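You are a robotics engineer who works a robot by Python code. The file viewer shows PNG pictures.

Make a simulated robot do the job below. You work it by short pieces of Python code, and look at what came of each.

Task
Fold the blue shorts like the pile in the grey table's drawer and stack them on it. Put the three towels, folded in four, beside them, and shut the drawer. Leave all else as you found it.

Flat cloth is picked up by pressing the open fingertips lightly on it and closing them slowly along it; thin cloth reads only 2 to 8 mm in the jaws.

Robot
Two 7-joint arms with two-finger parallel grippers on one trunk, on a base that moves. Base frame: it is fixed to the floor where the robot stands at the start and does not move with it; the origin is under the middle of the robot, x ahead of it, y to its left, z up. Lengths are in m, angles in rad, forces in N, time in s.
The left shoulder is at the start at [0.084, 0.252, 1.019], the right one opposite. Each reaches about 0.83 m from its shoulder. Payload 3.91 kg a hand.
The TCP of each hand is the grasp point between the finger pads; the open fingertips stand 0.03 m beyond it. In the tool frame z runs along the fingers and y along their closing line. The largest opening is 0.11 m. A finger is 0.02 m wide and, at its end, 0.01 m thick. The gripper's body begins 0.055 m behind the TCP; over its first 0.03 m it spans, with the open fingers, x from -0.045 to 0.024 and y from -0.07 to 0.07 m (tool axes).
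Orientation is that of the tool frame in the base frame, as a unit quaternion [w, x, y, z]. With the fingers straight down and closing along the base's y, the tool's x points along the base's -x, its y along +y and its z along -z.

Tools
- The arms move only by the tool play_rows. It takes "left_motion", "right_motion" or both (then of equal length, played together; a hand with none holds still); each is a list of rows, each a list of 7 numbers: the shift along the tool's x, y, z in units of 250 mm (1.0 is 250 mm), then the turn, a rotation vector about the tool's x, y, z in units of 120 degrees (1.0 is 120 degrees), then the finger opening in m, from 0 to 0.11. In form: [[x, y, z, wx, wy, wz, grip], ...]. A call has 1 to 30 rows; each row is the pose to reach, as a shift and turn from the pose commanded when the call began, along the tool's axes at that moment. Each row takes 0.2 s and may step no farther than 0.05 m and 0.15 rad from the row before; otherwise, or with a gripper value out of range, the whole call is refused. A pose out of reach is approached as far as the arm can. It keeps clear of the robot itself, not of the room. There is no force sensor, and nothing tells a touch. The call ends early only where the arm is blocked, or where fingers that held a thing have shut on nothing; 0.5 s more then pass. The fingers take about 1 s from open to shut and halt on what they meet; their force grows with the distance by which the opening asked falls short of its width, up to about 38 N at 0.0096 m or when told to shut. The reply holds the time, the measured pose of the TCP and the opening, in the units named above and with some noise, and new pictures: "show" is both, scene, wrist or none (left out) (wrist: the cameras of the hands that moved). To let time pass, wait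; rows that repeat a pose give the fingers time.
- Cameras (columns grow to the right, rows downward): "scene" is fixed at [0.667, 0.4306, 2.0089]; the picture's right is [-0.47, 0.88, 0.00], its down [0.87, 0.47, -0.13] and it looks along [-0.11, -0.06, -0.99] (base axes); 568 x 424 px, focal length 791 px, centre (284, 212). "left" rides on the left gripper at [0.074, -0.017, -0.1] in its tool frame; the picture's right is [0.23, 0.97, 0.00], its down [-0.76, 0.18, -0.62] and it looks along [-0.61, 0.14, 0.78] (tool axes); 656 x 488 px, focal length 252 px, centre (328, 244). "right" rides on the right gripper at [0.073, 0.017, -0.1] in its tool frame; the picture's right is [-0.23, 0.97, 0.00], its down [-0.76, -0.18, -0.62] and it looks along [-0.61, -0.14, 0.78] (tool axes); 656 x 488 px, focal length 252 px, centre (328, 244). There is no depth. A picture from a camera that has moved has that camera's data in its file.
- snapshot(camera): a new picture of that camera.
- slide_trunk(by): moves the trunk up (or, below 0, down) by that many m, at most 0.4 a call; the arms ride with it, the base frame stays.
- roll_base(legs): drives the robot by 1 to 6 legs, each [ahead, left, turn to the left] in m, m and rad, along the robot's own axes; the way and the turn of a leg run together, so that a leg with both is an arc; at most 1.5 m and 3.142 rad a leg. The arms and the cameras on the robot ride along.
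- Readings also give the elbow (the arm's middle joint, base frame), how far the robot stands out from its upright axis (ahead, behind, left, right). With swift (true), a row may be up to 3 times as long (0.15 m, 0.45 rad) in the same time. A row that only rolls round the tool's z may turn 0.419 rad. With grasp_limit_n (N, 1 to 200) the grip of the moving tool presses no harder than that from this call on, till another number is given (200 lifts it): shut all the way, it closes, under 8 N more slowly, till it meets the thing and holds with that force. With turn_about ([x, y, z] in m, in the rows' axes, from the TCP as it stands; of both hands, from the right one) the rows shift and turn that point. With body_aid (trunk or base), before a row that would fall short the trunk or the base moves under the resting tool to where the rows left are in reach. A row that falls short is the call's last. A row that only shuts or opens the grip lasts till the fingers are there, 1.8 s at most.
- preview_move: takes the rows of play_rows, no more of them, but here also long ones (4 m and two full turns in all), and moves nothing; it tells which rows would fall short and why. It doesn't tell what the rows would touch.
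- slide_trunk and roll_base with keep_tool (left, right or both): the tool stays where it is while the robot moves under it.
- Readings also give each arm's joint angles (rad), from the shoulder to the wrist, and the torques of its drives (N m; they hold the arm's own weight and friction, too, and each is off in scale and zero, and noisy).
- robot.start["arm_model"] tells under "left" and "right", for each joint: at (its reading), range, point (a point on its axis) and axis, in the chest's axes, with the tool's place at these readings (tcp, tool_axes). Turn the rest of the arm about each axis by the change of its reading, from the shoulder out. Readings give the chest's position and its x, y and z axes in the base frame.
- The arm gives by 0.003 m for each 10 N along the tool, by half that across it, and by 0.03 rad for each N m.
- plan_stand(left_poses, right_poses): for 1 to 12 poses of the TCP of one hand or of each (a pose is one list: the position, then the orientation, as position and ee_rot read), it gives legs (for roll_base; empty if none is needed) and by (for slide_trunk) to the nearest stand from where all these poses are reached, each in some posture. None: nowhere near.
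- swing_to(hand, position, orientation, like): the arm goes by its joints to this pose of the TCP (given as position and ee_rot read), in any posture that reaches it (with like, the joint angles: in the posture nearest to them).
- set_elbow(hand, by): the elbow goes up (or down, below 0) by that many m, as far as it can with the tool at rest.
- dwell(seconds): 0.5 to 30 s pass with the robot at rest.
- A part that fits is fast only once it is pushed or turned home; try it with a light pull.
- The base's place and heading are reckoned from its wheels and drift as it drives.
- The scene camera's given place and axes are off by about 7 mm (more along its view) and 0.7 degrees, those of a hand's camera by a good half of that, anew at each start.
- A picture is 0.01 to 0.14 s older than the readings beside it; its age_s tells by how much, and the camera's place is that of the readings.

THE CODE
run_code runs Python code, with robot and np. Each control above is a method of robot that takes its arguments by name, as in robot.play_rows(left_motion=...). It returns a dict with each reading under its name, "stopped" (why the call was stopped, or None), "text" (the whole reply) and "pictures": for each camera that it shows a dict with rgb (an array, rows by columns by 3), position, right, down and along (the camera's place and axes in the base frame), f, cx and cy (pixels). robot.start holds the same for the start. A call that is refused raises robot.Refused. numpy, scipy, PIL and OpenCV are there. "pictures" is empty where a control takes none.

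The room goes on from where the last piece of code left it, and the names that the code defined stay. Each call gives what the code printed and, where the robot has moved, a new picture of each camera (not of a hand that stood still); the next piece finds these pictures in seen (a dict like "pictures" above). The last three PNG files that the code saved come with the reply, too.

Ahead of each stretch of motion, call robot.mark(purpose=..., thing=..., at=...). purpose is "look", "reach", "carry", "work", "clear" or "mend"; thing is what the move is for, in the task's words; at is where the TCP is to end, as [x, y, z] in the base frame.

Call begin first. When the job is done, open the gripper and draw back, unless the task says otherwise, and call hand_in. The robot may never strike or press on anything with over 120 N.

Request:
begin()

```text
The code runs in /workdir/runs/start0.
clock: 0.0
left_position: [0.398, 0.4272, 0.9373]
left_ee_rot: [0.003, -0.001, 1.0, 0.002]
left_gripper_width: 0.1099
left_joint angles: [0.44, 1.805, 0.372, 2.089, 1.864, -1.623, 0.592]
left_joint torques: [8.59, 9.14, 6.47, -3.48, -0.01, -0.13, 0.18]
left_elbow: [0.1259, 0.573, 1.101]
right_position: [0.299, 0.0092, 1.0406]
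right_ee_rot: [-0.002, 0.001, 1.0, -0.003]
right_gripper_width: 0.1099
right_joint angles: [2.62, 0.175, -1.262, 1.988, -1.004, 1.719, -1.213]
right_joint torques: [11.34, 2.25, 7.05, -3.7, -0.13, -0.09, -0.13]
right_elbow: [0.381, -0.282, 1.1701]
trunk travel left (down, up): [-0.279, 0.235]
robot x, y, heading: [0.0007, -0.003, -0.002]
stands out: [0.46, 0.32, 0.65, 0.35]
chest position: [0.0675, 0.0, 1.0308]
chest axes: [[0.8223, 0.0, -0.569], [0.0, 1.0, 0.0], [0.569, 0.0, 0.8223]]
at 0 s; pictures: scene, right, left
```

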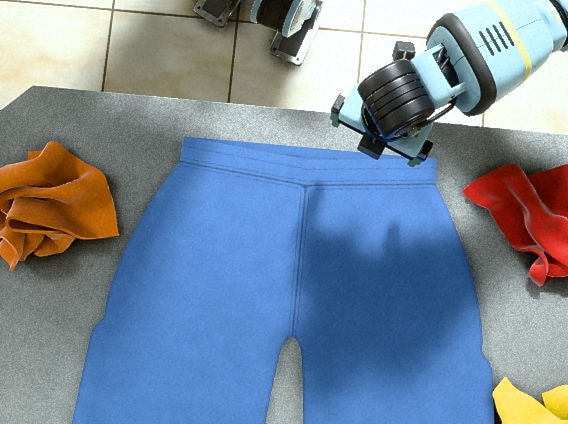

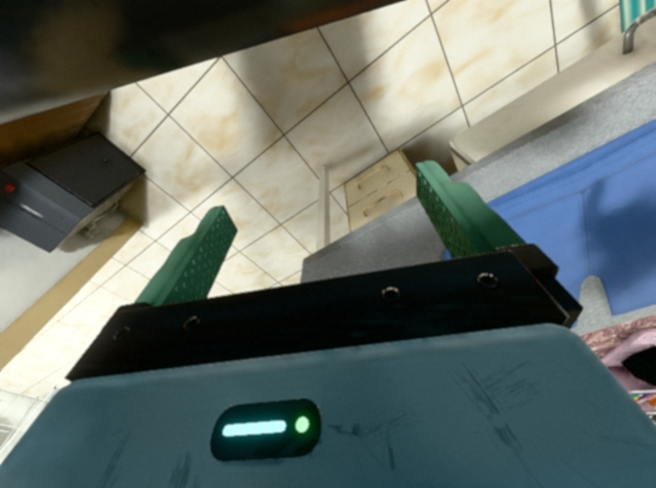

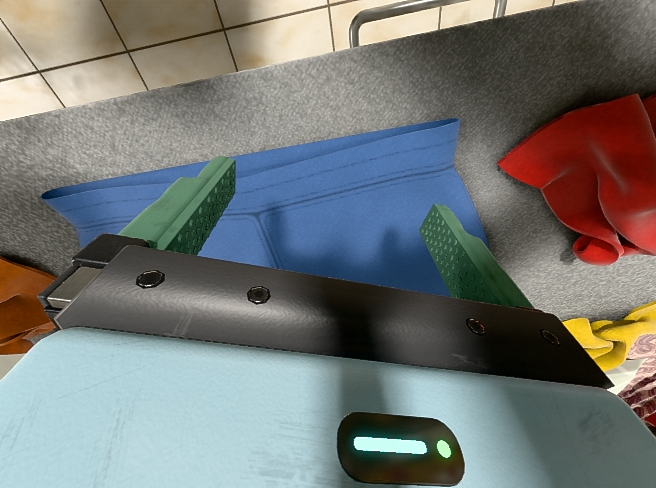

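```python
import numpy as np, cv2
from PIL import Image
print(robot.start.keys())
for k,v in robot.start.items():
    if k not in ('pictures','text'): print(k, v)
for k,p in robot.start['pictures'].items():
    print(k,{a:(b if a!='rgb' else b.shape) for a,b in p.items()})
def save(p,name,s=2):
    im=p['rgb'] if isinstance(p,dict) else p
    Image.fromarray(cv2.resize(im,None,fx=s,fy=s,interpolation=cv2.INTER_CUBIC)).save(name)
P0=robot.start['pictures']
for k in P0: save(P0[k],k+'.png',2)
```

```text
dict_keys(['stopped', 'text', 'clock', 'left_position', 'left_ee_rot', 'left_gripper_width', 'left_joint angles', 'left_joint torques', 'left_elbow', 'right_position', 'right_ee_rot', 'right_gripper_width', 'right_joint angles', 'right_joint torques', 'right_elbow', 'trunk travel left (down, up)', 'robot x, y, heading', 'stands out', 'chest position', 'chest axes', 'pictures', 'arm_model'])
stopped None
clock 0.0
left_position [0.398, 0.4272, 0.9373]
left_ee_rot [0.003, -0.001, 1.0, 0.002]
left_gripper_width 0.1099
left_joint angles [0.44, 1.805, 0.372, 2.089, 1.864, -1.623, 0.592]
left_joint torques [8.59, 9.14, 6.47, -3.48, -0.01, -0.13, 0.18]
left_elbow [0.1259, 0.573, 1.101]
right_position [0.299, 0.0092, 1.0406]
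right_ee_rot [-0.002, 0.001, 1.0, -0.003]
right_gripper_width 0.1099
right_joint angles [2.62, 0.175, -1.262, 1.988, -1.004, 1.719, -1.213]
right_joint torques [11.34, 2.25, 7.05, -3.7, -0.13, -0.09, -0.13]
right_elbow [0.381, -0.282, 1.1701]
trunk travel left (down, up) [-0.279, 0.235]
robot x, y, heading [0.0007, -0.003, -0.002]
stands out [0.46, 0.32, 0.65, 0.35]
chest position [0.0675, 0.0, 1.0308]
chest axes [[0.8223, 0.0, -0.569], [0.0, 1.0, 0.0], [0.569, 0.0, 0.8223]]
arm_model {'left': {'at': [0.43895, 1.8045, 0.37245, 2.08986, 1.86349, -1.62316, 0.59184], 'range': [[-1.15192, 2.96706], [-0.40143, 2.56563], [-2.56563, 2.56563], [0.03491, 2.51327], [-2.86234, 2.86234], [-2.00713, 2.00713], [-3.00197, 3.00197]], 'point': [[0.02, 0.182, 0.0], [0.02, 0.252, 0.0], [0.0102, 0.3491, 0.0209], [0.008, 0.5732, 0.0913], [0.0797, 0.5427, 0.1583], [0.2155, 0.4266, 0.2665], [0.2471, 0.4268, 0.2215]], 'axis': [[0.0, -1.0, 0.0], [0.9052, 0.0, 0.4251], [0.0984, -0.9728, -0.2096], [0.7145, 0.2157, -0.6656], [-0.6503, 0.5557, -0.518], [-0.4533, -0.831, -0.3224], [-0.5747, -0.0039, 0.8183]], 'slides': [False, False, False, False, False, False, False], 'tcp': [0.3247, 0.4273, 0.111], 'tool_axes': [[-0.8183, -0.0019, -0.5747], [-0.0038, 1.0, 0.0021], [0.5747, 0.0039, -0.8183]]}, 'right': {'at': [2.61974, 0.17418, -1.2617, 1.98828, -1.00374, 1.72002, -1.213], 'range': [[-1.15192, 2.96706], [-0.40143, 2.56563], [-2.56563, 2.56563], [0.03491, 2.51327], [-2.86234, 2.86234], [-2.00713, 2.00713], [-3.00197, 3.00197]], 'point': [[0.02, -0.182, 0.0], [0.02, -0.252, 0.0], [0.069, -0.2693, 0.0852], [0.1779, -0.2816, 0.293], [0.1533, -0.1837, 0.3125], [0.0771, 0.0102, 0.2965], [0.1082, 0.0098, 0.2511]], 'axis': [[0.0, -1.0, 0.0], [0.8669, 0.0, -0.4985], [0.4909, -0.1734, 0.8538], [-0.8521, -0.2996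, 0.4291], [-0.3649, 0.9279, -0.0766], [-0.7742, -0.3481, -0.5287], [0.5657, -0.0058, -0.8246]], 'slides': [False, False, False, False, False, False, False], 'tcp': [0.1846, 0.0091, 0.1398], 'tool_axes': [[-0.8246, 0.0023, -0.5657], [0.0052, 1.0, -0.0034], [0.5657, -0.0058, -0.8246]]}}
scene {'position': array([0.667 , 0.4306, 2.0089]), 'right': array([-0.475,  0.88 ,  0.   ]), 'down': array([ 0.8725,  0.4709, -0.1303]), 'along': array([-0.1147, -0.0619, -0.9915]), 'f': 791.2, 'cx': 284.0, 'cy': 212.0, 'age_s': 0.069, 'rgb': (424, 568, 3)}
right {'position': array([0.2261, 0.0264, 1.141 ]), 'right': array([ 0.2292,  0.9734, -0.0082]), 'down': array([ 0.7644, -0.1748,  0.6206]), 'along': array([ 0.6026, -0.1484, -0.7842]), 'f': 251.6, 'cx': 328.0, 'cy': 244.0, 'age_s': 0.03, 'rgb': (488, 656, 3)}
left {'position': array([0.3229, 0.4102, 1.0368]), 'right': array([-2.295e-01,  9.733e-01,  9.000e-04]), 'down': array([0.7575, 0.178 , 0.6281]), 'along': array([ 0.6112,  0.1448, -0.7781]), 'f': 251.6, 'cx': 328.0, 'cy': 244.0, 'age_s': 0.044, 'rgb': (488, 656, 3)}
at 0 s; pictures: scene.png, right.png, left.png
```

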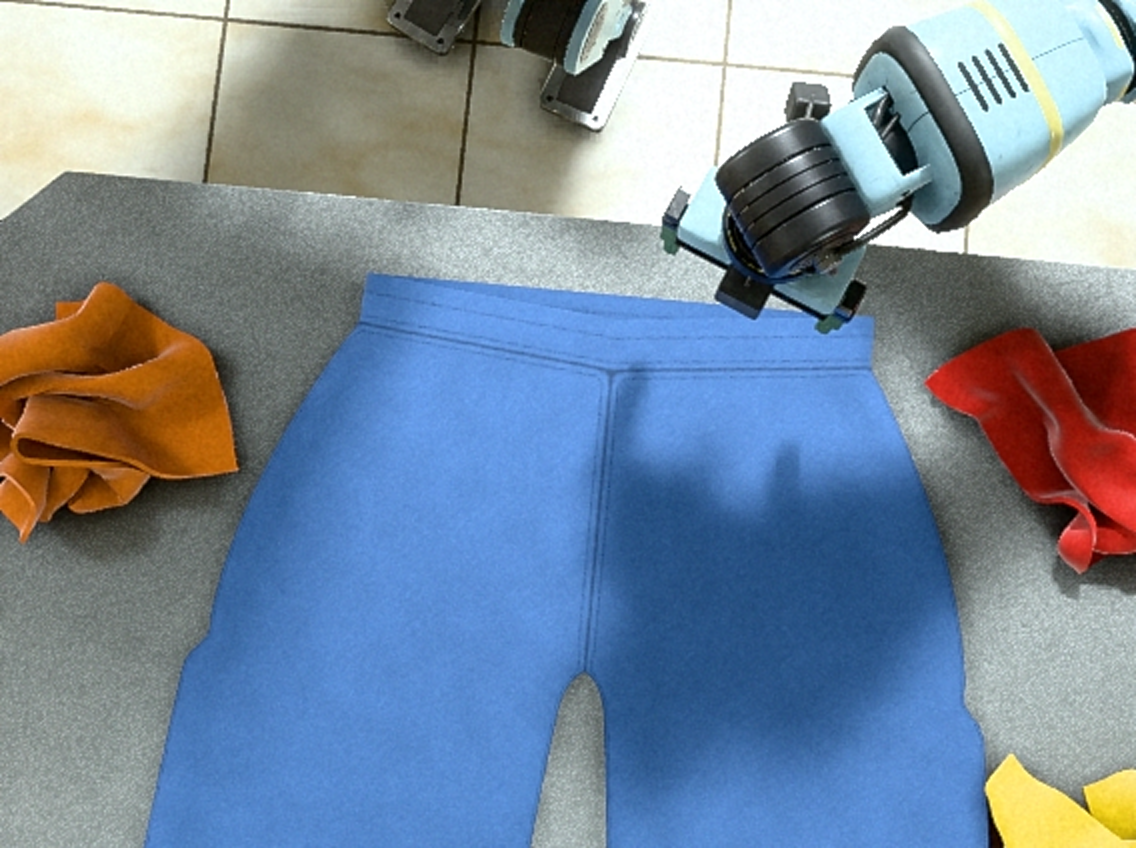

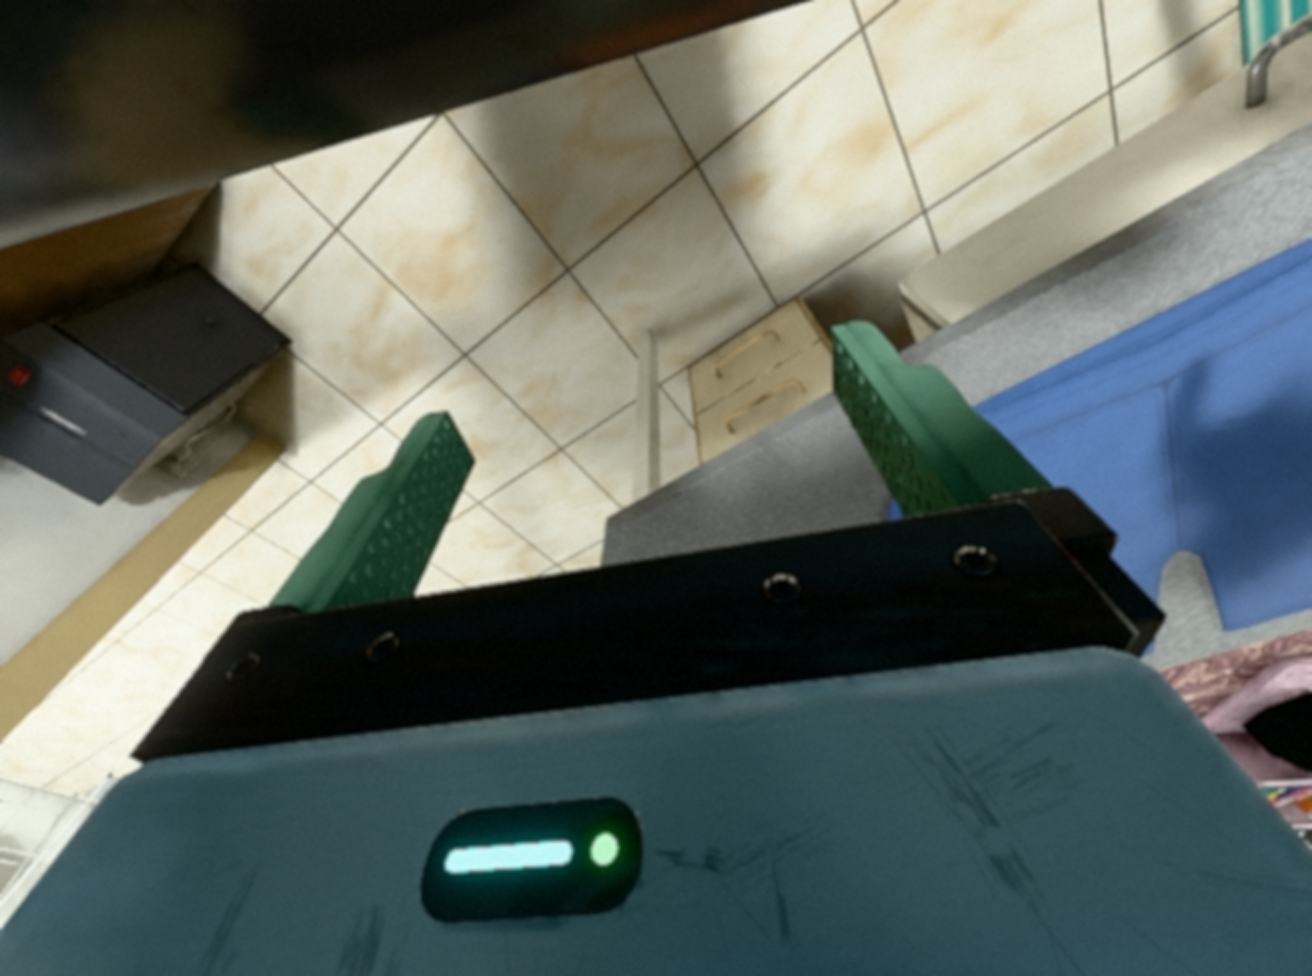

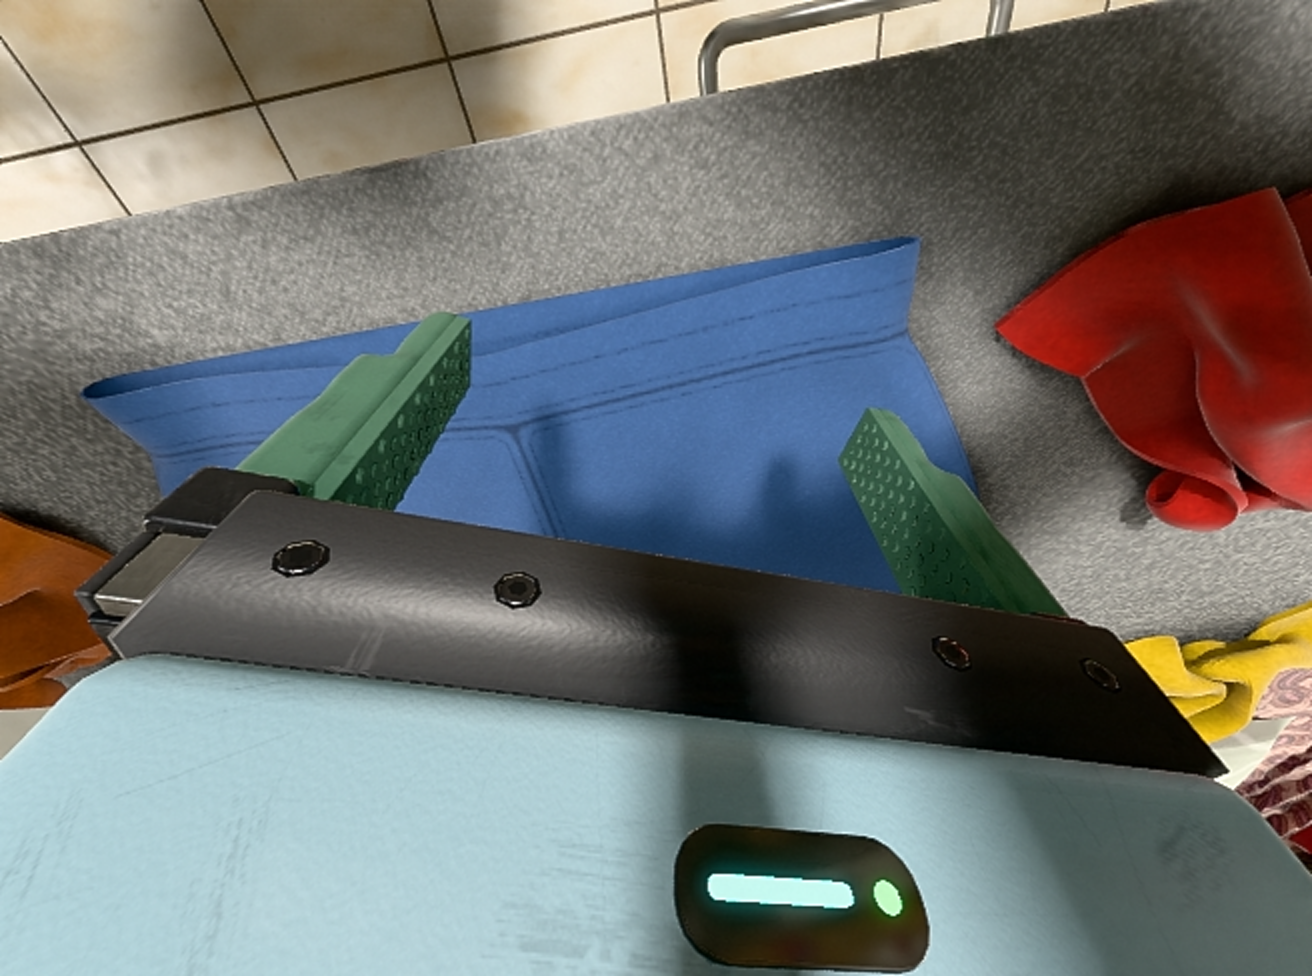

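```python
from scipy.spatial.transform import Rotation as Rot, Slerp
np.set_printoptions(precision=4,suppress=True,linewidth=160)
def ray(p,u,v):
    d=np.array(p['along'])+np.array(p['right'])*(u-p['cx'])/p['f']+np.array(p['down'])*(v-p['cy'])/p['f']
    return np.array(p['position']),d/np.linalg.norm(d)
def onz(p,u,v,z):
    o,d=ray(p,u,v); return o+d*(z-o[2])/d[2]
def proj(p,X):
    X=np.asarray(X,float)-np.array(p['position'])
    a=X@np.array(p['along'])
    return np.stack([p['cx']+p['f']*(X@np.array(p['right']))/a,p['cy']+p['f']*(X@np.array(p['down']))/a],-1)
def tri(*obs):
    A=np.zeros((3,3));b=np.zeros(3);R=[]
    for p,u,v in obs:
        o,d=ray(p,u,v);M=np.eye(3)-np.outer(d,d);A+=M;b+=M@o;R.append((o,M))
    X=np.linalg.solve(A,b)
    return X,[round(float(np.linalg.norm(M@(X-o))),4) for o,M in R]
S,L,R_=P0['scene'],P0['left'],P0['right']
print('waist L',tri((S,873/2,318/2),(L,918/2,238/2)))
print('waist R',tri((S,368/2,274/2),(L,84/2,390/2)))
print('seam',tri((S,611/2,374/2),(L,518/2,430/2)),tri((S,611/2,374/2),(L,518/2,430/2),(R_,1168/2,383/2)))
print('red',tri((S,926/2,383/2),(L,997/2,329/2)))
print('crotch',tri((S,585/2,672/2),(R_,1187/2,551/2)))
print('corner',tri((S,65/2,172/2),(R_,608/2,520/2)))
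```

```text
waist L (array([0.3462, 0.523 , 0.8183]), [0.0002, 0.0002])
waist R (array([0.5   , 0.1657, 0.8161]), [0.0006, 0.0006])
seam (array([0.479 , 0.3693, 0.8101]), [0.0029, 0.0029]) (array([0.4826, 0.3654, 0.7943]), [0.0064, 0.0078, 0.0063])
red (array([0.3717, 0.5813, 0.8143]), [0.0007, 0.0007])
crotch (array([0.6898, 0.4538, 0.7865]), [0.0035, 0.0035])
corner (array([ 0.5364, -0.0986,  0.7744]), [0.0006, 0.0006])
at 0 s; pictures: none, as the robot has not moved
```

```python
def rect(p,z,x0,x1,y0,y1,res=0.001,ang=0.0,org=(0,0),grid=0.1):
    # picture: up = +a, left = +b ; a,b = frame turned by ang about org
    a=np.arange(x1,x0,-res); b=np.arange(y1,y0,-res)
    B,A=np.meshgrid(b,a)
    c,s=np.cos(ang),np.sin(ang)
    X=np.stack([org[0]+c*A-s*B,org[1]+s*A+c*B,np.full_like(A,z)],-1)
    uv=proj(p,X).astype(np.float32)
    behind=((X-np.array(p['position']))@np.array(p['along']))<=0.01
    uv[behind]=-10
    im=cv2.remap(p['rgb'],uv[...,0],uv[...,1],cv2.INTER_CUBIC)
    if grid:
        ov=im.copy()
        for g in np.arange(np.ceil(x0/grid)*grid,x1,grid):
            r=int(round((x1-g)/res)); cv2.line(ov,(0,r),(im.shape[1],r),(255,255,255),1); cv2.putText(im,'%.2f'%g,(2,r-2),0,0.4,(255,0,255),1); cv2.putText(ov,'%.2f'%g,(2,r-2),0,0.4,(255,0,255),1)
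        for g in np.arange(np.ceil(y0/grid)*grid,y1,grid):
            r=int(round((y1-g)/res)); cv2.line(ov,(r,0),(r,im.shape[0]),(255,255,255),1); cv2.putText(im,'%.2f'%g,(r+2,12),0,0.4,(255,0,255),1); cv2.putText(ov,'%.2f'%g,(r+2,12),0,0.4,(255,0,255),1)
        im=cv2.addWeighted(im,0.7,ov,0.3,0)
    return im
for k in P0: Image.fromarray(rect(P0[k],0.80,-0.1,1.4,-0.5,1.3,0.0015)).save('r_'+k+'.png')
for uv in [(65/2,172/2),(1136/2,270/2),(0,220/2)]: print(onz(S,*uv,0.8))
for uv in [(0,243/2),(1190/2,0)]: print(onz(L,*uv,0.8))
```

```text
[ 0.5392 -0.0882  0.8   ]
[0.2099 0.6877 0.8   ]
[ 0.5967 -0.1132  0.8   ]
[0.4411 0.146  0.8   ]
[0.2602 0.5819 0.8   ]
at 0 s; pictures: r_scene.png, r_right.png, r_left.png
```

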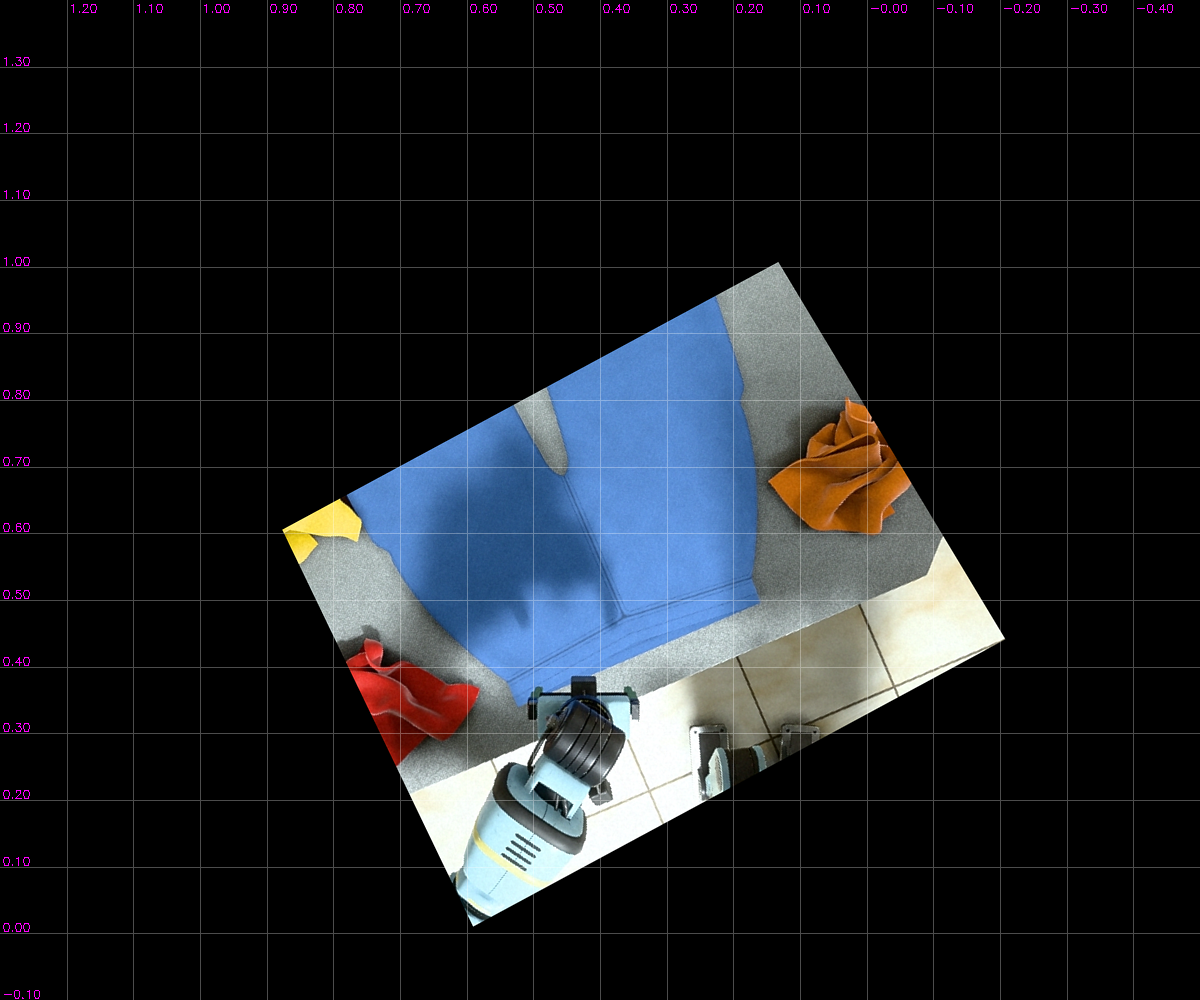

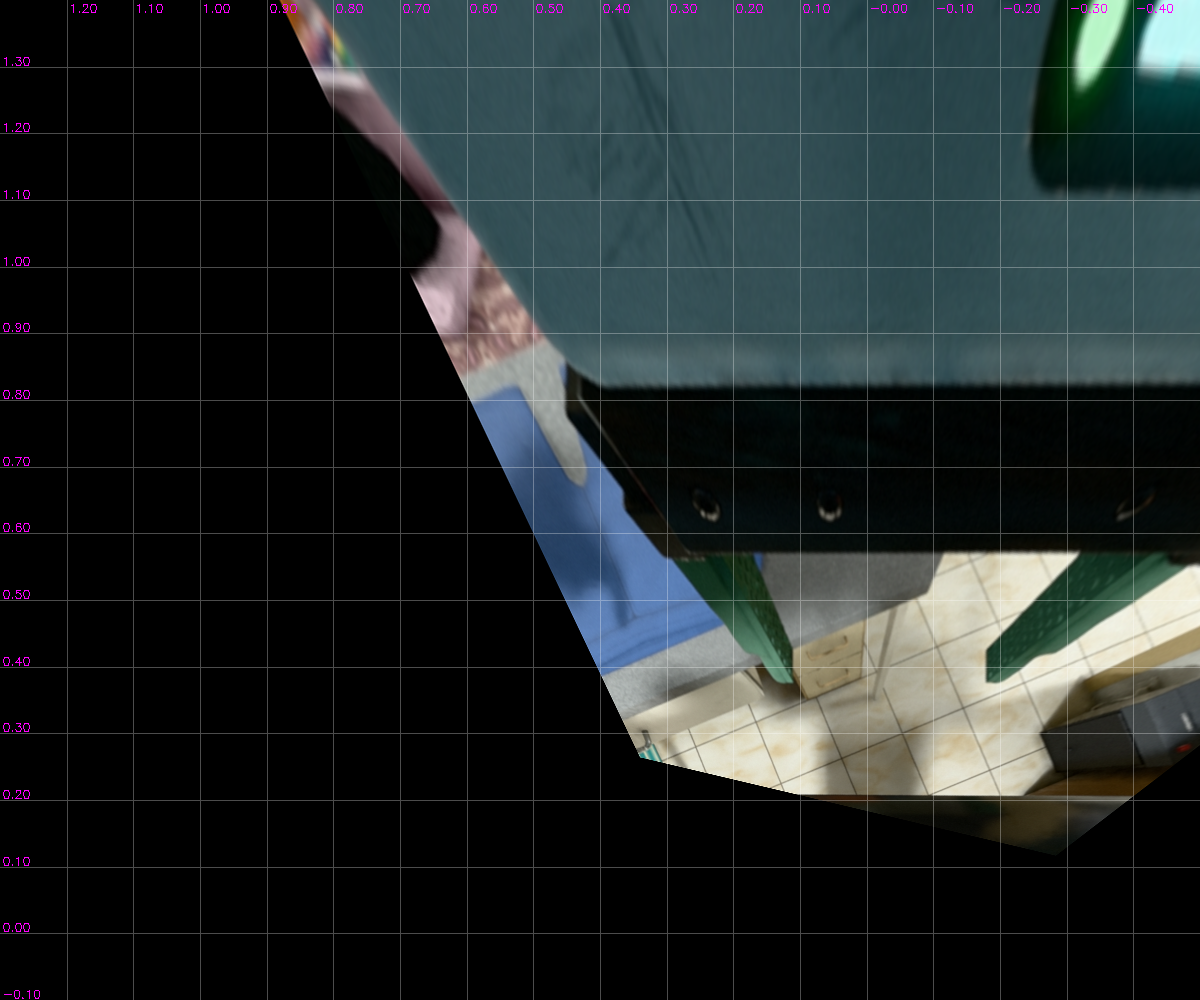

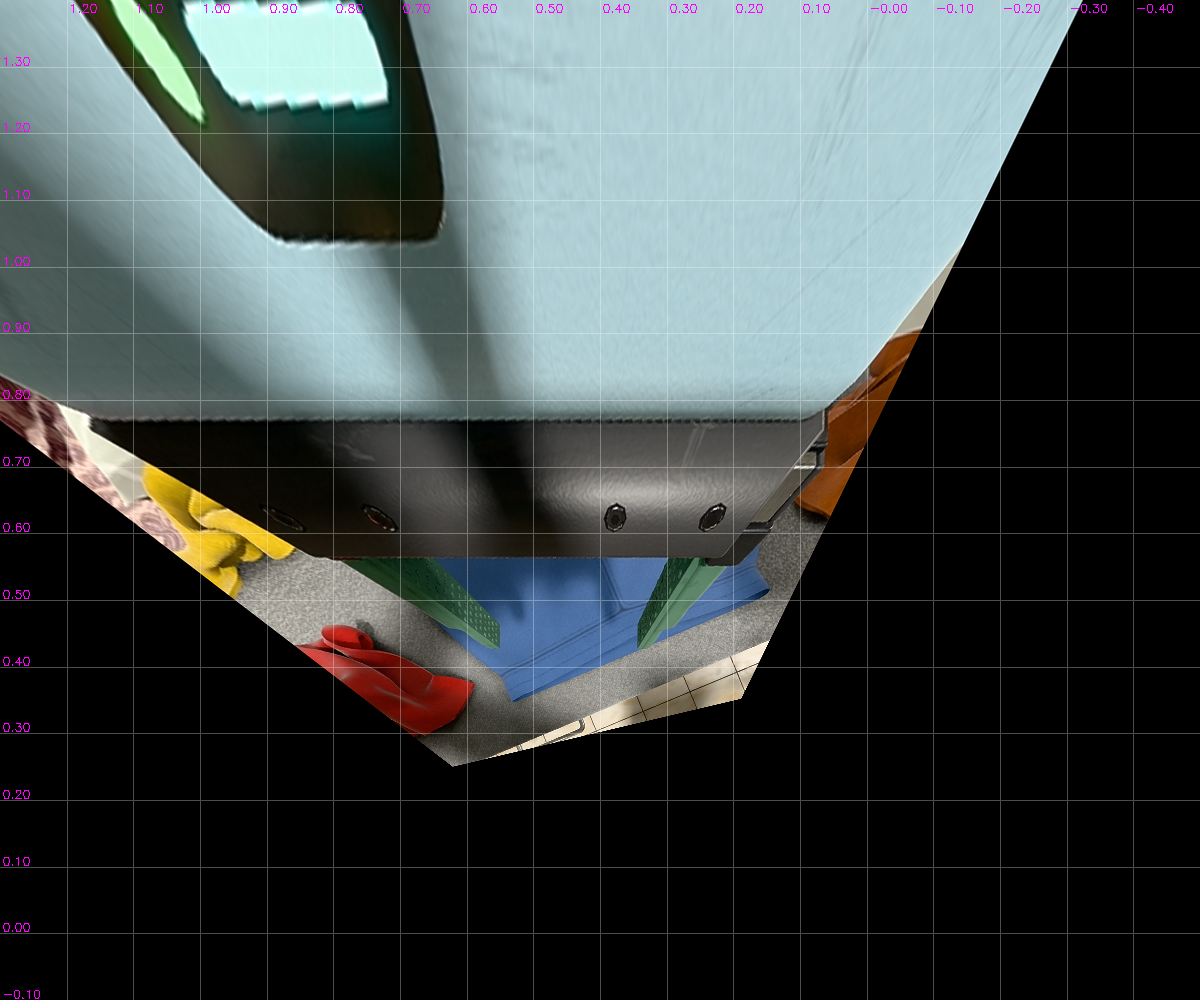

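```python
TA=np.arctan2(0.329,0.776); print(np.degrees(TA))
def T2B(p):
    c,s=np.cos(TA),np.sin(TA); p=np.asarray(p,float)
    return np.stack([c*p[...,0]-s*p[...,1],s*p[...,0]+c*p[...,1],p[...,2]],-1)
def B2T(p):
    c,s=np.cos(TA),np.sin(TA); p=np.asarray(p,float)
    return np.stack([c*p[...,0]+s*p[...,1],-s*p[...,0]+c*p[...,1],p[...,2]],-1)
def crop(p,u0,v0,u1,v1,s,name):
    im=p['rgb'][v0:v1,u0:u1]; Image.fromarray(cv2.resize(im,None,fx=s,fy=s,interpolation=cv2.INTER_CUBIC)).save(name)
crop(R_,420,0,656,200,5,'a.png'); crop(L,320,0,560,80,5,'b.png')
X,e=tri((L,712/2,38/2),(R_,1262/2,56/2)); print(X,B2T(X),e)
for z in (0.7,0.74,0.78):
    print(z,[B2T(onz(L,u/2,v/2,z)) for u,v in [(712,38),(850,5),(1003,0)]])
for z in (0.78,0.8,0.815):
    print(z,B2T(onz(S,65/2,86,z)),B2T(onz(S,568,135,z)),B2T(onz(L,0,243/2,z)),B2T(onz(L,595,0,z)),B2T(onz(R_,304,260,z)),B2T(onz(R_,656,62,z)))
Image.fromarray(rect(S,0.81,0.3,1.2,-0.5,0.9,0.00125,TA)).save('c.png')
```

```text
22.97544247728367
[0.3009 0.4345 0.6808] [0.4466 0.2825 0.6808] [0.0025, 0.0025]
0.7 [array([0.4454, 0.2824, 0.7   ]), array([0.4448, 0.3495, 0.7   ]), array([0.4554, 0.4222, 0.7   ])]
0.74 [array([0.4468, 0.2787, 0.74  ]), array([0.4463, 0.3379, 0.74  ]), array([0.4556, 0.4019, 0.74  ])]
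0.78 [array([0.4482, 0.2751, 0.78  ]), array([0.4478, 0.3263, 0.78  ]), array([0.4559, 0.3817, 0.78  ])]
0.78 [ 0.4567 -0.2988  0.78  ] [0.4564 0.5581 0.78  ] [ 0.4636 -0.0622  0.78  ] [0.4675 0.4496 0.78  ] [ 0.4518 -0.2959  0.78  ] [0.4529 0.2298 0.78  ]
0.8 [ 0.4619 -0.2917  0.8   ] [0.4617 0.5512 0.8   ] [ 0.4631 -0.0378  0.8   ] [0.4667 0.4341 0.8   ] [ 0.4389 -0.283   0.8   ] [0.4399 0.2135 0.8   ]
0.815 [ 0.4659 -0.2864  0.815 ] [0.4656 0.546  0.815 ] [ 0.4627 -0.0194  0.815 ] [0.4661 0.4226 0.815 ] [ 0.4292 -0.2734  0.815 ] [0.4301 0.2013 0.815 ]
at 0 s; pictures: a.png, b.png, c.png
```

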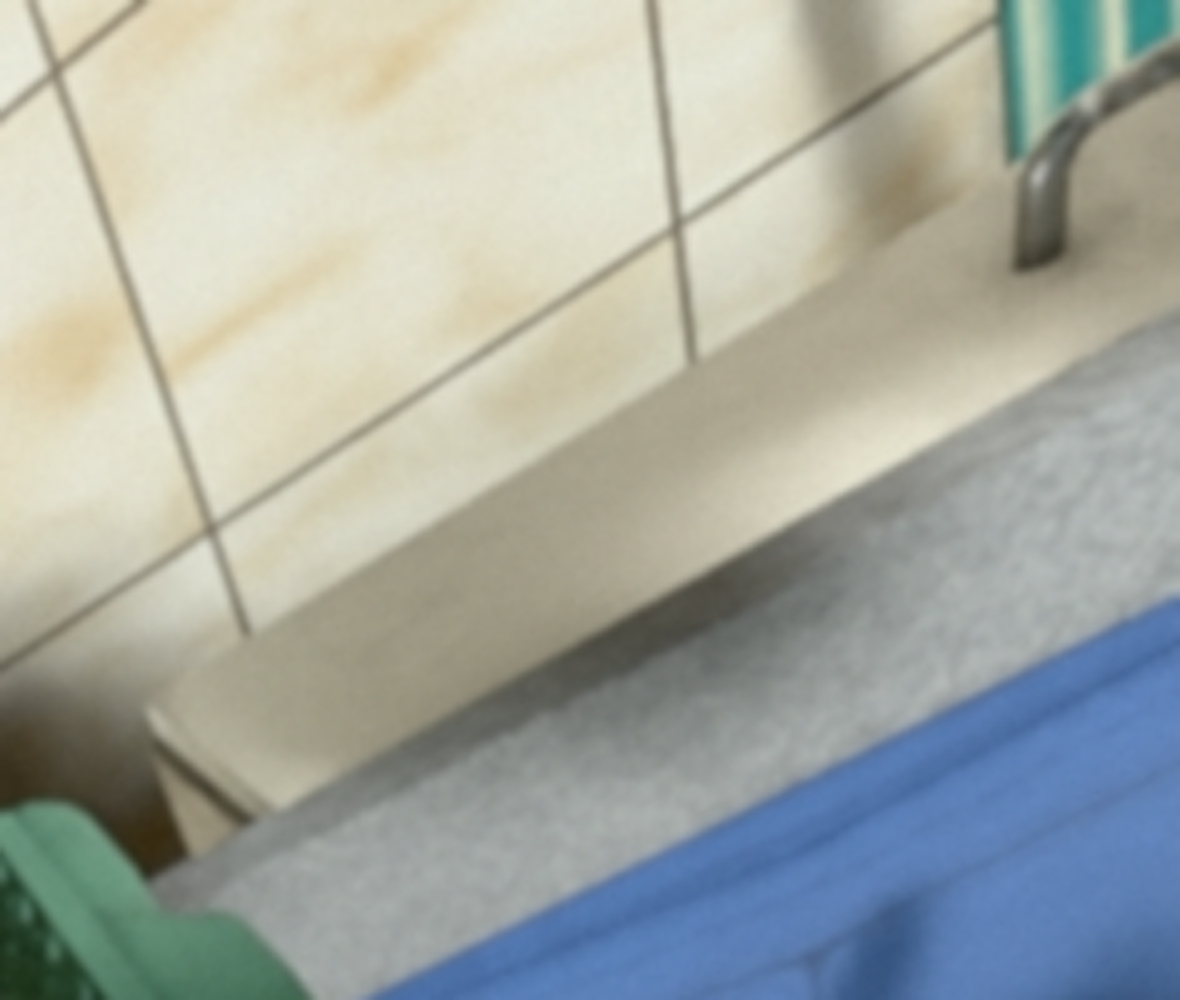

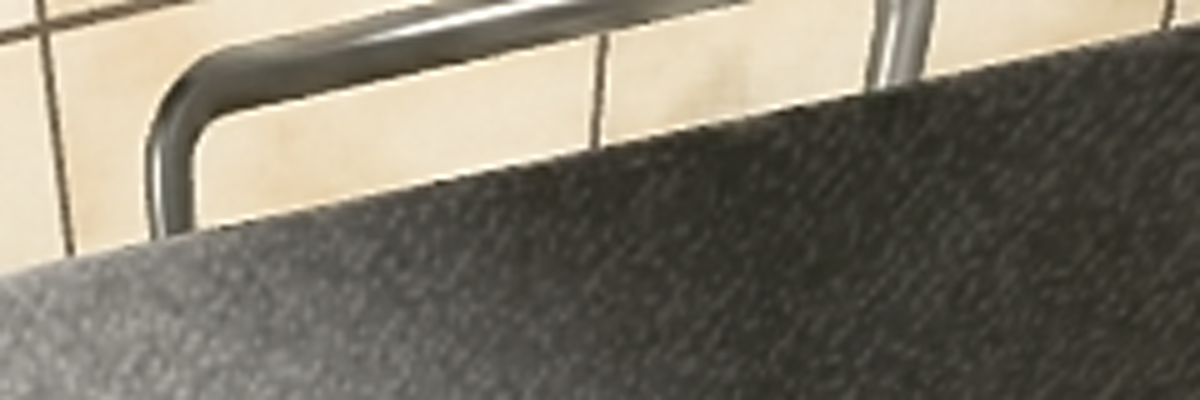

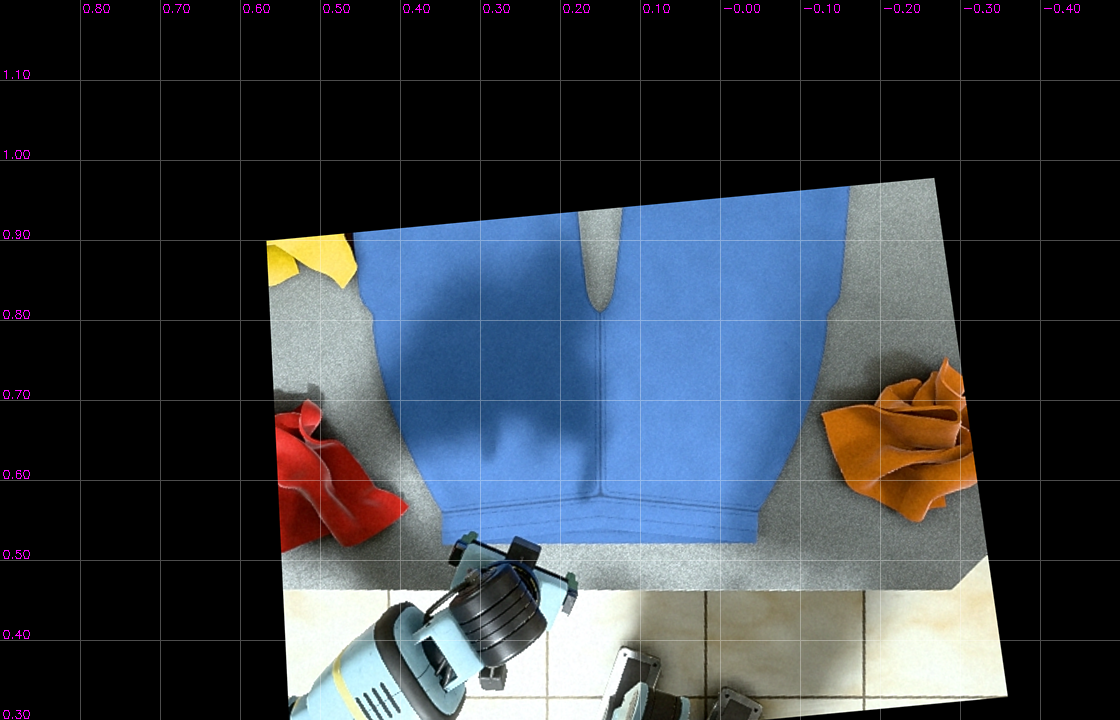

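```python
import time
from scipy.interpolate import PchipInterpolator, CubicSpline
from scipy.optimize import least_squares
RT=Rot.from_euler('z',TA)
def q2R(q): return Rot.from_quat([q[1],q[2],q[3],q[0]])
def R2q(R): q=R.as_quat(); return [float(q[3]),float(q[0]),float(q[1]),float(q[2])]
DOWN=Rot.from_matrix(np.diag([-1.,1,-1]))
def ori(yaw=0,tilt=0,roll=0):
    # table frame; degrees. fingers down, leaning toward direction yaw by tilt, rolled about the fingers (roll>0 = like yaw>0)
    return Rot.from_euler('z',yaw,degrees=True)*Rot.from_euler('y',-tilt,degrees=True)*Rot.from_euler('z',roll,degrees=True)*DOWN
last=robot.start; cmd={}; grip={'left':0.11,'right':0.11}
def meas(h,r=None):
    r=r or last; return B2T(r[h+'_position']), RT.inv()*q2R(r[h+'_ee_rot'])
def sync(hs=('left','right')):
    for h in hs: cmd[h]=meas(h)
sync()
def rows_of(h,poses,c=None):
    p0,R0=c or cmd[h]; out=[]
    for p,R,g in poses:
        out.append([float(x) for x in R0.inv().apply(np.array(p)-p0)/0.25]+[float(x) for x in (R0.inv()*R).as_rotvec()/np.radians(120)]+[float(np.clip(g,0,0.11))])
    return out
def stat(r=None):
    r=r or last
    print('t',r['clock'],'stopped:',r['stopped'])
    for h in ('left','right'):
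        p,R=meas(h,r); print(' ',h,p,'cmd',cmd[h][0],'z',R.as_matrix()[:,2].round(2),'w',r[h+'_gripper_width'],'q',r[h+'_joint angles'],'elb',B2T(r[h+'_elbow']).round(2))
    x,y,hd=r['robot x, y, heading']; print('  base',B2T([x,y,0])[:2],round(np.degrees(hd-TA),1),'chest',B2T(r['chest position']),'out',r['stands out'])
def play(left=None,right=None,show='none',**kw):
    global last
    n=len(left or right); i=0; nch=int(np.ceil(n/30)); sz=int(np.ceil(n/nch))
    while i<n:
        a={}
        for h,ps in (('left',left),('right',right)):
            if ps: a[h+'_motion']=rows_of(h,ps[i:i+sz])
        r=robot.play_rows(**a,show=(show if i+sz>=n else 'none'),**kw); last=r
        for h,ps in (('left',left),('right',right)):
            if ps:
                p,R,g=ps[min(i+sz,n)-1]; cmd[h]=(np.array(p,float),R); grip[h]=g
        if r['stopped']:
            print('STOPPED',r['text']); sync([h for h,ps in (('left',left),('right',right)) if ps]); return r
        i+=sz
    return r
def curve(h,wps,start=None,v=0.04,w=0.12):
    p0,R0,g0=start or (cmd[h][0],cmd[h][1],grip[h])
    Ps,Rs,Gs=[np.array(p0,float)],[R0],[g0]
    for wp in wps:
        wp=list(wp)+[None]*(3-len(wp))
        Ps.append(Ps[-1] if wp[0] is None else np.array(wp[0],float)); Rs.append(Rs[-1] if wp[1] is None else wp[1]); Gs.append(Gs[-1] if wp[2] is None else wp[2])
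    c=[max(np.linalg.norm(Ps[i+1]-Ps[i])/v,(Rs[i].inv()*Rs[i+1]).magnitude()/w,0.3) for i in range(len(wps))]
    k=np.r_[0,np.cumsum(c)]; tot=k[-1]; k=k/tot
    fp=PchipInterpolator(k,np.array(Ps)); fr=Slerp(k,Rot.concatenate(Rs))
    return (lambda s:(fp(s),fr(float(np.clip(s,0,1))),float(np.interp(s,k,Gs)))),tot
def ease(n,ramp=2.0):
    t=np.arange(n)+0.5; vv=np.minimum(1,np.minimum(t,n-t)/ramp); s=np.cumsum(vv); return s/s[-1]
def okstep(c,ps,lim=0.049,liw=0.147):
    q=[c]+[(p,R) for p,R,g in ps]
    return all(np.linalg.norm(q[i+1][0]-q[i][0])<=lim and (q[i][1].inv()*q[i+1][1]).magnitude()<=liw for i in range(len(ps)))
def plan(left=None,right=None,v=0.04,w=0.12,n=None):
    fs={h:curve(h,wp,v=v,w=w) for h,wp in (('left',left),('right',right)) if wp}
    n=n or int(np.ceil(max(t for f,t in fs.values())+1.5))
    while True:
        out={h:[f(s) for s in ease(n)] for h,(f,t) in fs.items()}
        if all(okstep(cmd[h],out[h]) for h in out): return out
        n+=1
def go(left=None,right=None,v=0.04,w=0.12,n=None,show='none',**kw):
    return play(**plan(left,right,v,w,n),show=show,**kw)
def pv(pl):
    n=len(list(pl.values())[0]); idx=np.unique(np.linspace(0,n-1,min(n,30)).round().astype(int))
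    r=robot.preview_move(**{h+'_motion':rows_of(h,[ps[i] for i in idx]) for h,ps in pl.items()}); print(n,'rows:',r['text'][:700]); return r
def mark(p,t,at): robot.mark(purpose=p,thing=t,at=[float(x) for x in T2B(at)])
def base_now():
    x,y,hd=last['robot x, y, heading']; return np.r_[B2T([x,y,0])[:2],hd-TA]
# arm model
AM=robot.start['arm_model']
def fk(h,q):
    m=AM[h]; R=np.eye(3); t=np.zeros(3); pts=[]
    for i in range(7):
        pt=np.array(m['point'][i]); ax=np.array(m['axis'][i]); ax=ax/np.linalg.norm(ax)
        pts.append(R@pt+t)
        Ri=Rot.from_rotvec(ax*(q[i]-m['at'][i])).as_matrix()
        t=t+R@(pt-Ri@pt); R=R@Ri
    return R@np.array(m['tcp'])+t, R@np.array(m['tool_axes']).T, pts
def chest(r=None):
    r=r or last; return B2T(r['chest position']), RT.inv().as_matrix()@np.array(r['chest axes']).T
for h in ('left','right'):
    p,Rm,pts=fk(h,last[h+'_joint angles']); cp,cR=chest(); print(cp+cR@p,meas(h)[0],(cR@Rm).round(2),meas(h)[1].as_matrix().round(2))
    print([np.linalg.norm(pts[3]-pts[1]),np.linalg.norm(pts[5]-pts[3]),np.linalg.norm(p-pts[5])])
for a in (0.48,0.49):
    for uv in [(450,143),(473,163),(628,52),(656,62)]:
        o,d=ray(R_,*uv); o,d=B2T(o),B2T(d); print(a,uv,o+d*(a-o[0])/d[0])
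```

```text
[0.5331 0.2382 0.9377] [0.5332 0.238  0.9373] [[-0.92  0.39  0.01]
 [ 0.39  0.92  0.  ]
 [-0.01  0.   -1.  ]] [[-0.92  0.39  0.01]
 [ 0.39  0.92  0.  ]
 [-0.01  0.   -1.  ]]
[np.float64(0.33413938828308315), np.float64(0.30861440492589826), np.float64(0.19001415736726648)]
[ 0.2789 -0.1083  1.0408] [ 0.2789 -0.1082  1.0406] [[-0.92  0.39 -0.01]
 [ 0.39  0.92 -0.  ]
 [ 0.   -0.   -1.  ]] [[-0.92  0.39 -0.01]
 [ 0.39  0.92 -0.  ]
 [ 0.   -0.01 -1.  ]]
[np.float64(0.3341520166411364), np.float64(0.30873958386385353), np.float64(0.19003249722086998)]
0.48 (450, 143) [0.48   0.0369 0.6275]
0.48 (473, 163) [0.48   0.0356 0.7324]
0.48 (628, 52) [0.48   0.2793 0.6784]
0.48 (656, 62) [0.48   0.2638 0.7382]
0.49 (450, 143) [0.49   0.0407 0.6079]
0.49 (473, 163) [0.49   0.0394 0.7168]
0.49 (628, 52) [0.49   0.2925 0.6607]
0.49 (656, 62) [0.49   0.2763 0.7228]
at 0 s; pictures: none, as the robot has not moved
```

```python
def chest_at(base):
    # chest pose (table frame) if the robot stood at base=(a,b,heading) with the trunk as now
    cp,cR=chest(); b0=base_now(); Rz=Rot.from_euler('z',base[2]-b0[2]).as_matrix()
    return np.r_[base[0],base[1],0]+Rz@(cp-np.r_[b0[0],b0[1],0]), Rz@cR
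def ik(h,p,R,q0,ch=None,reg=0.02):
    cp,cR=ch or chest(); pc=cR.T@(np.array(p)-cp); Rc=cR.T@R.as_matrix(); rg=np.array(AM[h]['range']); q0=np.clip(q0,rg[:,0]+0.03,rg[:,1]-0.03)
    def f(q):
        pp,RR,_=fk(h,q); return np.r_[(pp-pc)*10,Rot.from_matrix(RR.T@Rc).as_rotvec()*2,reg*(q-q0)]
    s=least_squares(f,q0,bounds=(rg[:,0]+0.02,rg[:,1]-0.02),max_nfev=60); e=f(s.x); pts=fk(h,s.x)[2]
    return s.x,np.linalg.norm(e[:3])/10,np.linalg.norm(e[3:6])/2,cp+cR@pts[3]
def iktrack(h,poses,q0=None,ch=None,step=1,verbose=True):
    q=np.array(q0 if q0 is not None else last[h+'_joint angles']); rg=np.array(AM[h]['range']); worst=0
    for i,ps in enumerate(poses):
        q,ep,er,el=ik(h,ps[0],ps[1],q,ch); worst=max(worst,ep+er/5)
        if verbose and (i%step==0 or i==len(poses)-1): print(i,np.array(ps[0]).round(3),q.round(2),'err %.3f %.3f'%(ep,er),'marg %.2f'%np.min(np.minimum(q-rg[:,0],rg[:,1]-q)),'elb',el.round(2))
    return q,worst
ch=chest_at((-0.10,0.12,0))
for roll in (90,-90):
  for tilt in (60,):
    print('roll',roll,tilt)
    f,t=curve('left',[((0.38,0.40,0.85),ori(0,30,roll/2)),((0.37,0.357,0.725),ori(0,tilt,roll)),((0.447,0.357,0.68),None),((0.16,0.357,0.68),None)],start=(np.array([0.298,0.547,0.937]),ori(),0.11))
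    iktrack('left',[f(s) for s in np.linspace(0,1,25)],ch=ch,step=3)
```

```text
roll 90 60
0 [0.298 0.547 0.937] [ 0.42  1.83  0.38  2.09  1.88 -1.6   0.59] err 0.000 0.000 marg 0.40 elb [0.03 0.69 1.11]
3 [0.345 0.473 0.906] [ 0.19  2.01  0.46  2.19  1.79 -1.17  1.11] err 0.000 0.000 marg 0.33 elb [0.07 0.67 1.15]
6 [0.376 0.417 0.87 ] [-0.02  2.16  0.53  2.29  1.41 -0.91  1.84] err 0.000 0.000 marg 0.22 elb [0.12 0.64 1.16]
9 [0.379 0.387 0.828] [-0.3   2.16  0.65  2.4   0.85 -0.97  2.57] err 0.000 0.000 marg 0.11 elb [0.15 0.64 1.12]
12 [0.373 0.366 0.779] [-0.92  2.06  1.05  2.45  0.3  -1.21  2.98] err 0.000 0.000 marg 0.02 elb [0.16 0.66 1.01]
15 [0.37  0.357 0.725] [-1.13  2.01  1.2   2.37  0.25 -1.09  2.98] err 0.032 0.322 marg 0.02 elb [0.14 0.67 0.98]
18 [0.444 0.357 0.68 ] [-1.13  2.19  1.18  2.04  0.34 -0.94  2.98] err 0.032 0.338 marg 0.02 elb [0.19 0.63 0.97]
21 [0.372 0.357 0.68 ] [-1.13  2.05  1.12  2.27  0.25 -1.    2.98] err 0.039 0.388 marg 0.02 elb [0.16 0.66 0.98]
24 [0.16  0.357 0.68 ] [-0.41  0.49 -0.33  2.49 -1.01 -0.65  2.73] err 0.010 0.041 marg 0.02 elb [-0.26  0.52  0.84]
roll -90 60
0 [0.298 0.547 0.937] [ 0.42  1.83  0.38  2.09  1.88 -1.6   0.59] err 0.000 0.000 marg 0.40 elb [0.03 0.69 1.11]
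3 [0.345 0.473 0.906] [ 0.14  2.06  0.51  2.21  1.73 -1.22  0.57] err 0.000 0.000 marg 0.31 elb [0.08 0.66 1.16]
6 [0.376 0.417 0.87 ] [-0.05  2.19  0.57  2.3   1.38 -0.98  0.64] err 0.000 0.000 marg 0.22 elb [0.13 0.64 1.17]
9 [0.379 0.387 0.828] [-0.25  2.27  0.58  2.41  0.84 -0.99  0.79] err 0.000 0.000 marg 0.11 elb [0.17 0.62 1.15]
12 [0.373 0.366 0.779] [-0.51  2.4   0.56  2.45  0.33 -1.23  0.9 ] err 0.000 0.000 marg 0.06 elb [0.22 0.59 1.11]
15 [0.37  0.357 0.725] [-0.76  2.55  0.44  2.36 -0.09 -1.46  0.86] err 0.000 0.000 marg 0.02 elb [0.26 0.55 1.05]
18 [0.444 0.357 0.68 ] [-0.89  2.54  0.57  2.05 -0.09 -1.23  0.8 ] err 0.000 0.000 marg 0.02 elb [0.27 0.55 1.02]
21 [0.372 0.357 0.68 ] [-0.94  2.5   0.53  2.24 -0.18 -1.44  0.8 ] err 0.000 0.000 marg 0.06 elb [0.26 0.56 1.  ]
24 [0.16  0.357 0.68 ] [-1.13  2.55  0.1   2.49 -0.67 -1.83  0.97] err 0.051 0.169 marg 0.02 elb [0.25 0.56 0.94]
at 0 s; pictures: none, as the robot has not moved
```

```python
for st in [(-0.2,0.12,0),(-0.22,0.2,0)]:
  ch=chest_at(st)
  for roll in (-90,):
    for tilt in (60,75):
      print(st,'roll',roll,tilt)
      f,t=curve('left',[((0.33,0.42,0.82),ori(0,35,roll/2)),((0.37,0.357,0.715),ori(0,tilt,roll)),((0.447,0.357,0.68),None),((0.16,0.357,0.68),None)],start=(np.array([st[0]+0.398,st[1]+0.427,0.937]),ori(),0.11))
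      iktrack('left',[f(s) for s in np.linspace(0,1,25)],ch=ch,step=4)
hp=list(T2B([0.447,0.357,0.68]))+R2q(RT*ori(0,65,-90)); hp2=list(T2B([0.15,0.357,0.68]))+R2q(RT*ori(0,65,-90))
print(robot.plan_stand(left_poses=[[float(x) for x in hp],[float(x) for x in hp2]]))
```

```text
(-0.2, 0.12, 0) roll -90 60
0 [0.198 0.547 0.937] [ 0.42  1.83  0.38  2.09  1.88 -1.6   0.59] err 0.000 0.000 marg 0.40 elb [-0.07  0.69  1.11]
4 [0.279 0.474 0.878] [ 0.03  2.09  0.51  2.17  1.56 -1.08  0.56] err 0.000 0.000 marg 0.34 elb [0.   0.66 1.15]
8 [0.331 0.419 0.819] [-0.29  2.22  0.58  2.2   0.92 -0.83  0.72] err 0.000 0.000 marg 0.31 elb [0.06 0.63 1.13]
12 [0.349 0.373 0.761] [-0.59  2.42  0.61  2.18  0.34 -1.04  0.84] err 0.000 0.000 marg 0.14 elb [0.14 0.58 1.09]
16 [0.407 0.357 0.695] [-0.87  2.55  0.67  1.88 -0.01 -1.05  0.71] err 0.000 0.000 marg 0.02 elb [0.17 0.55 1.02]
20 [0.41  0.357 0.68 ] [-0.99  2.5   0.79  1.83 -0.04 -1.04  0.62] err 0.000 0.000 marg 0.07 elb [0.16 0.56 0.99]
24 [0.16  0.357 0.68 ] [-1.13  2.51  0.44  2.47 -0.37 -1.82  0.8 ] err 0.000 0.000 marg 0.02 elb [0.15 0.56 0.95]
(-0.2, 0.12, 0) roll -90 75
0 [0.198 0.547 0.937] [ 0.42  1.83  0.38  2.09  1.88 -1.6   0.59] err 0.000 0.000 marg 0.40 elb [-0.07  0.69  1.11]
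4 [0.283 0.47  0.873] [ 0.    2.11  0.51  2.17  1.53 -1.05  0.57] err 0.000 0.000 marg 0.34 elb [0.01 0.65 1.16]
8 [0.333 0.415 0.813] [-0.32  2.23  0.59  2.21  0.83 -0.85  0.77] err 0.000 0.000 marg 0.30 elb [0.07 0.63 1.13]
12 [0.349 0.373 0.763] [-0.65  2.43  0.62  2.2   0.16 -1.2   0.95] err 0.000 0.000 marg 0.13 elb [0.14 0.58 1.08]
16 [0.387 0.357 0.704] [-0.97  2.55  0.64  1.92 -0.3  -1.35  0.83] err 0.000 0.000 marg 0.02 elb [0.17 0.55 0.99]
20 [0.416 0.357 0.68 ] [-1.13  2.51  0.82  1.76 -0.36 -1.22  0.75] err 0.000 0.000 marg 0.02 elb [0.16 0.55 0.95]
24 [0.16  0.357 0.68 ] [-1.13  2.55  0.33  2.4  -0.58 -1.93  0.85] err 0.019 0.085 marg 0.02 elb [0.15 0.55 0.94]
(-0.22, 0.2, 0) roll -90 60
0 [0.178 0.627 0.937] [ 0.42  1.83  0.38  2.09  1.88 -1.6   0.59] err 0.000 0.000 marg 0.40 elb [-0.09  0.77  1.11]
4 [0.273 0.5   0.878] [-0.07  2.27  0.6   2.16  1.59 -1.01  0.71] err 0.000 0.000 marg 0.29 elb [0.02 0.7  1.18]
8 [0.331 0.419 0.819] [-0.37  2.5   0.68  2.13  0.96 -0.86  0.94] err 0.000 0.000 marg 0.07 elb [0.11 0.64 1.16]
12 [0.349 0.372 0.761] [-0.82  2.55  0.95  2.07  0.46 -1.21  0.7 ] err 0.000 0.000 marg 0.02 elb [0.15 0.62 1.04]
16 [0.407 0.357 0.695] [-1.13  2.55  1.09  1.8   0.07 -1.07  0.36] err 0.011 0.044 marg 0.02 elb [0.15 0.62 0.96]
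20 [0.41  0.357 0.68 ] [-1.13  2.55  1.06  1.77  0.05 -1.03  0.39] err 0.017 0.064 marg 0.02 elb [0.15 0.62 0.96]
24 [0.16  0.357 0.68 ] [-1.13  2.55  0.68  2.45 -0.19 -1.67  0.67] err 0.023 0.109 marg 0.02 elb [0.14 0.63 0.95]
(-0.22, 0.2, 0) roll -90 75
0 [0.178 0.627 0.937] [ 0.42  1.83  0.38  2.09  1.88 -1.6   0.59] err 0.000 0.000 marg 0.40 elb [-0.09  0.77  1.11]
4 [0.277 0.494 0.873] [-0.1   2.3   0.61  2.16  1.56 -0.99  0.73] err 0.000 0.000 marg 0.27 elb [0.03 0.69 1.18]
8 [0.333 0.414 0.813] [-0.4   2.52  0.69  2.13  0.89 -0.89  0.97] err 0.000 0.000 marg 0.04 elb [0.11 0.63 1.15]
12 [0.349 0.372 0.763] [-0.9   2.55  0.97  2.09  0.27 -1.34  0.77] err 0.000 0.000 marg 0.02 elb [0.15 0.62 1.02]
16 [0.387 0.357 0.704] [-1.13  2.55  0.97  1.87 -0.25 -1.25  0.57] err 0.017 0.072 marg 0.02 elb [0.14 0.62 0.95]
20 [0.416 0.357 0.68 ] [-1.13  2.55  0.96  1.77 -0.26 -1.1   0.6 ] err 0.030 0.120 marg 0.02 elb [0.14 0.62 0.95]
24 [0.16  0.357 0.68 ] [-1.13  2.55  0.56  2.41 -0.46 -1.75  0.7 ] err 0.040 0.191 marg 0.02 elb [0.14 0.63 0.95]
{'stopped': None, 'text': 'legs: []\nby: 0.0', 'legs': [], 'by': 0.0, 'pictures': {}}
at 0 s; pictures: scene
```

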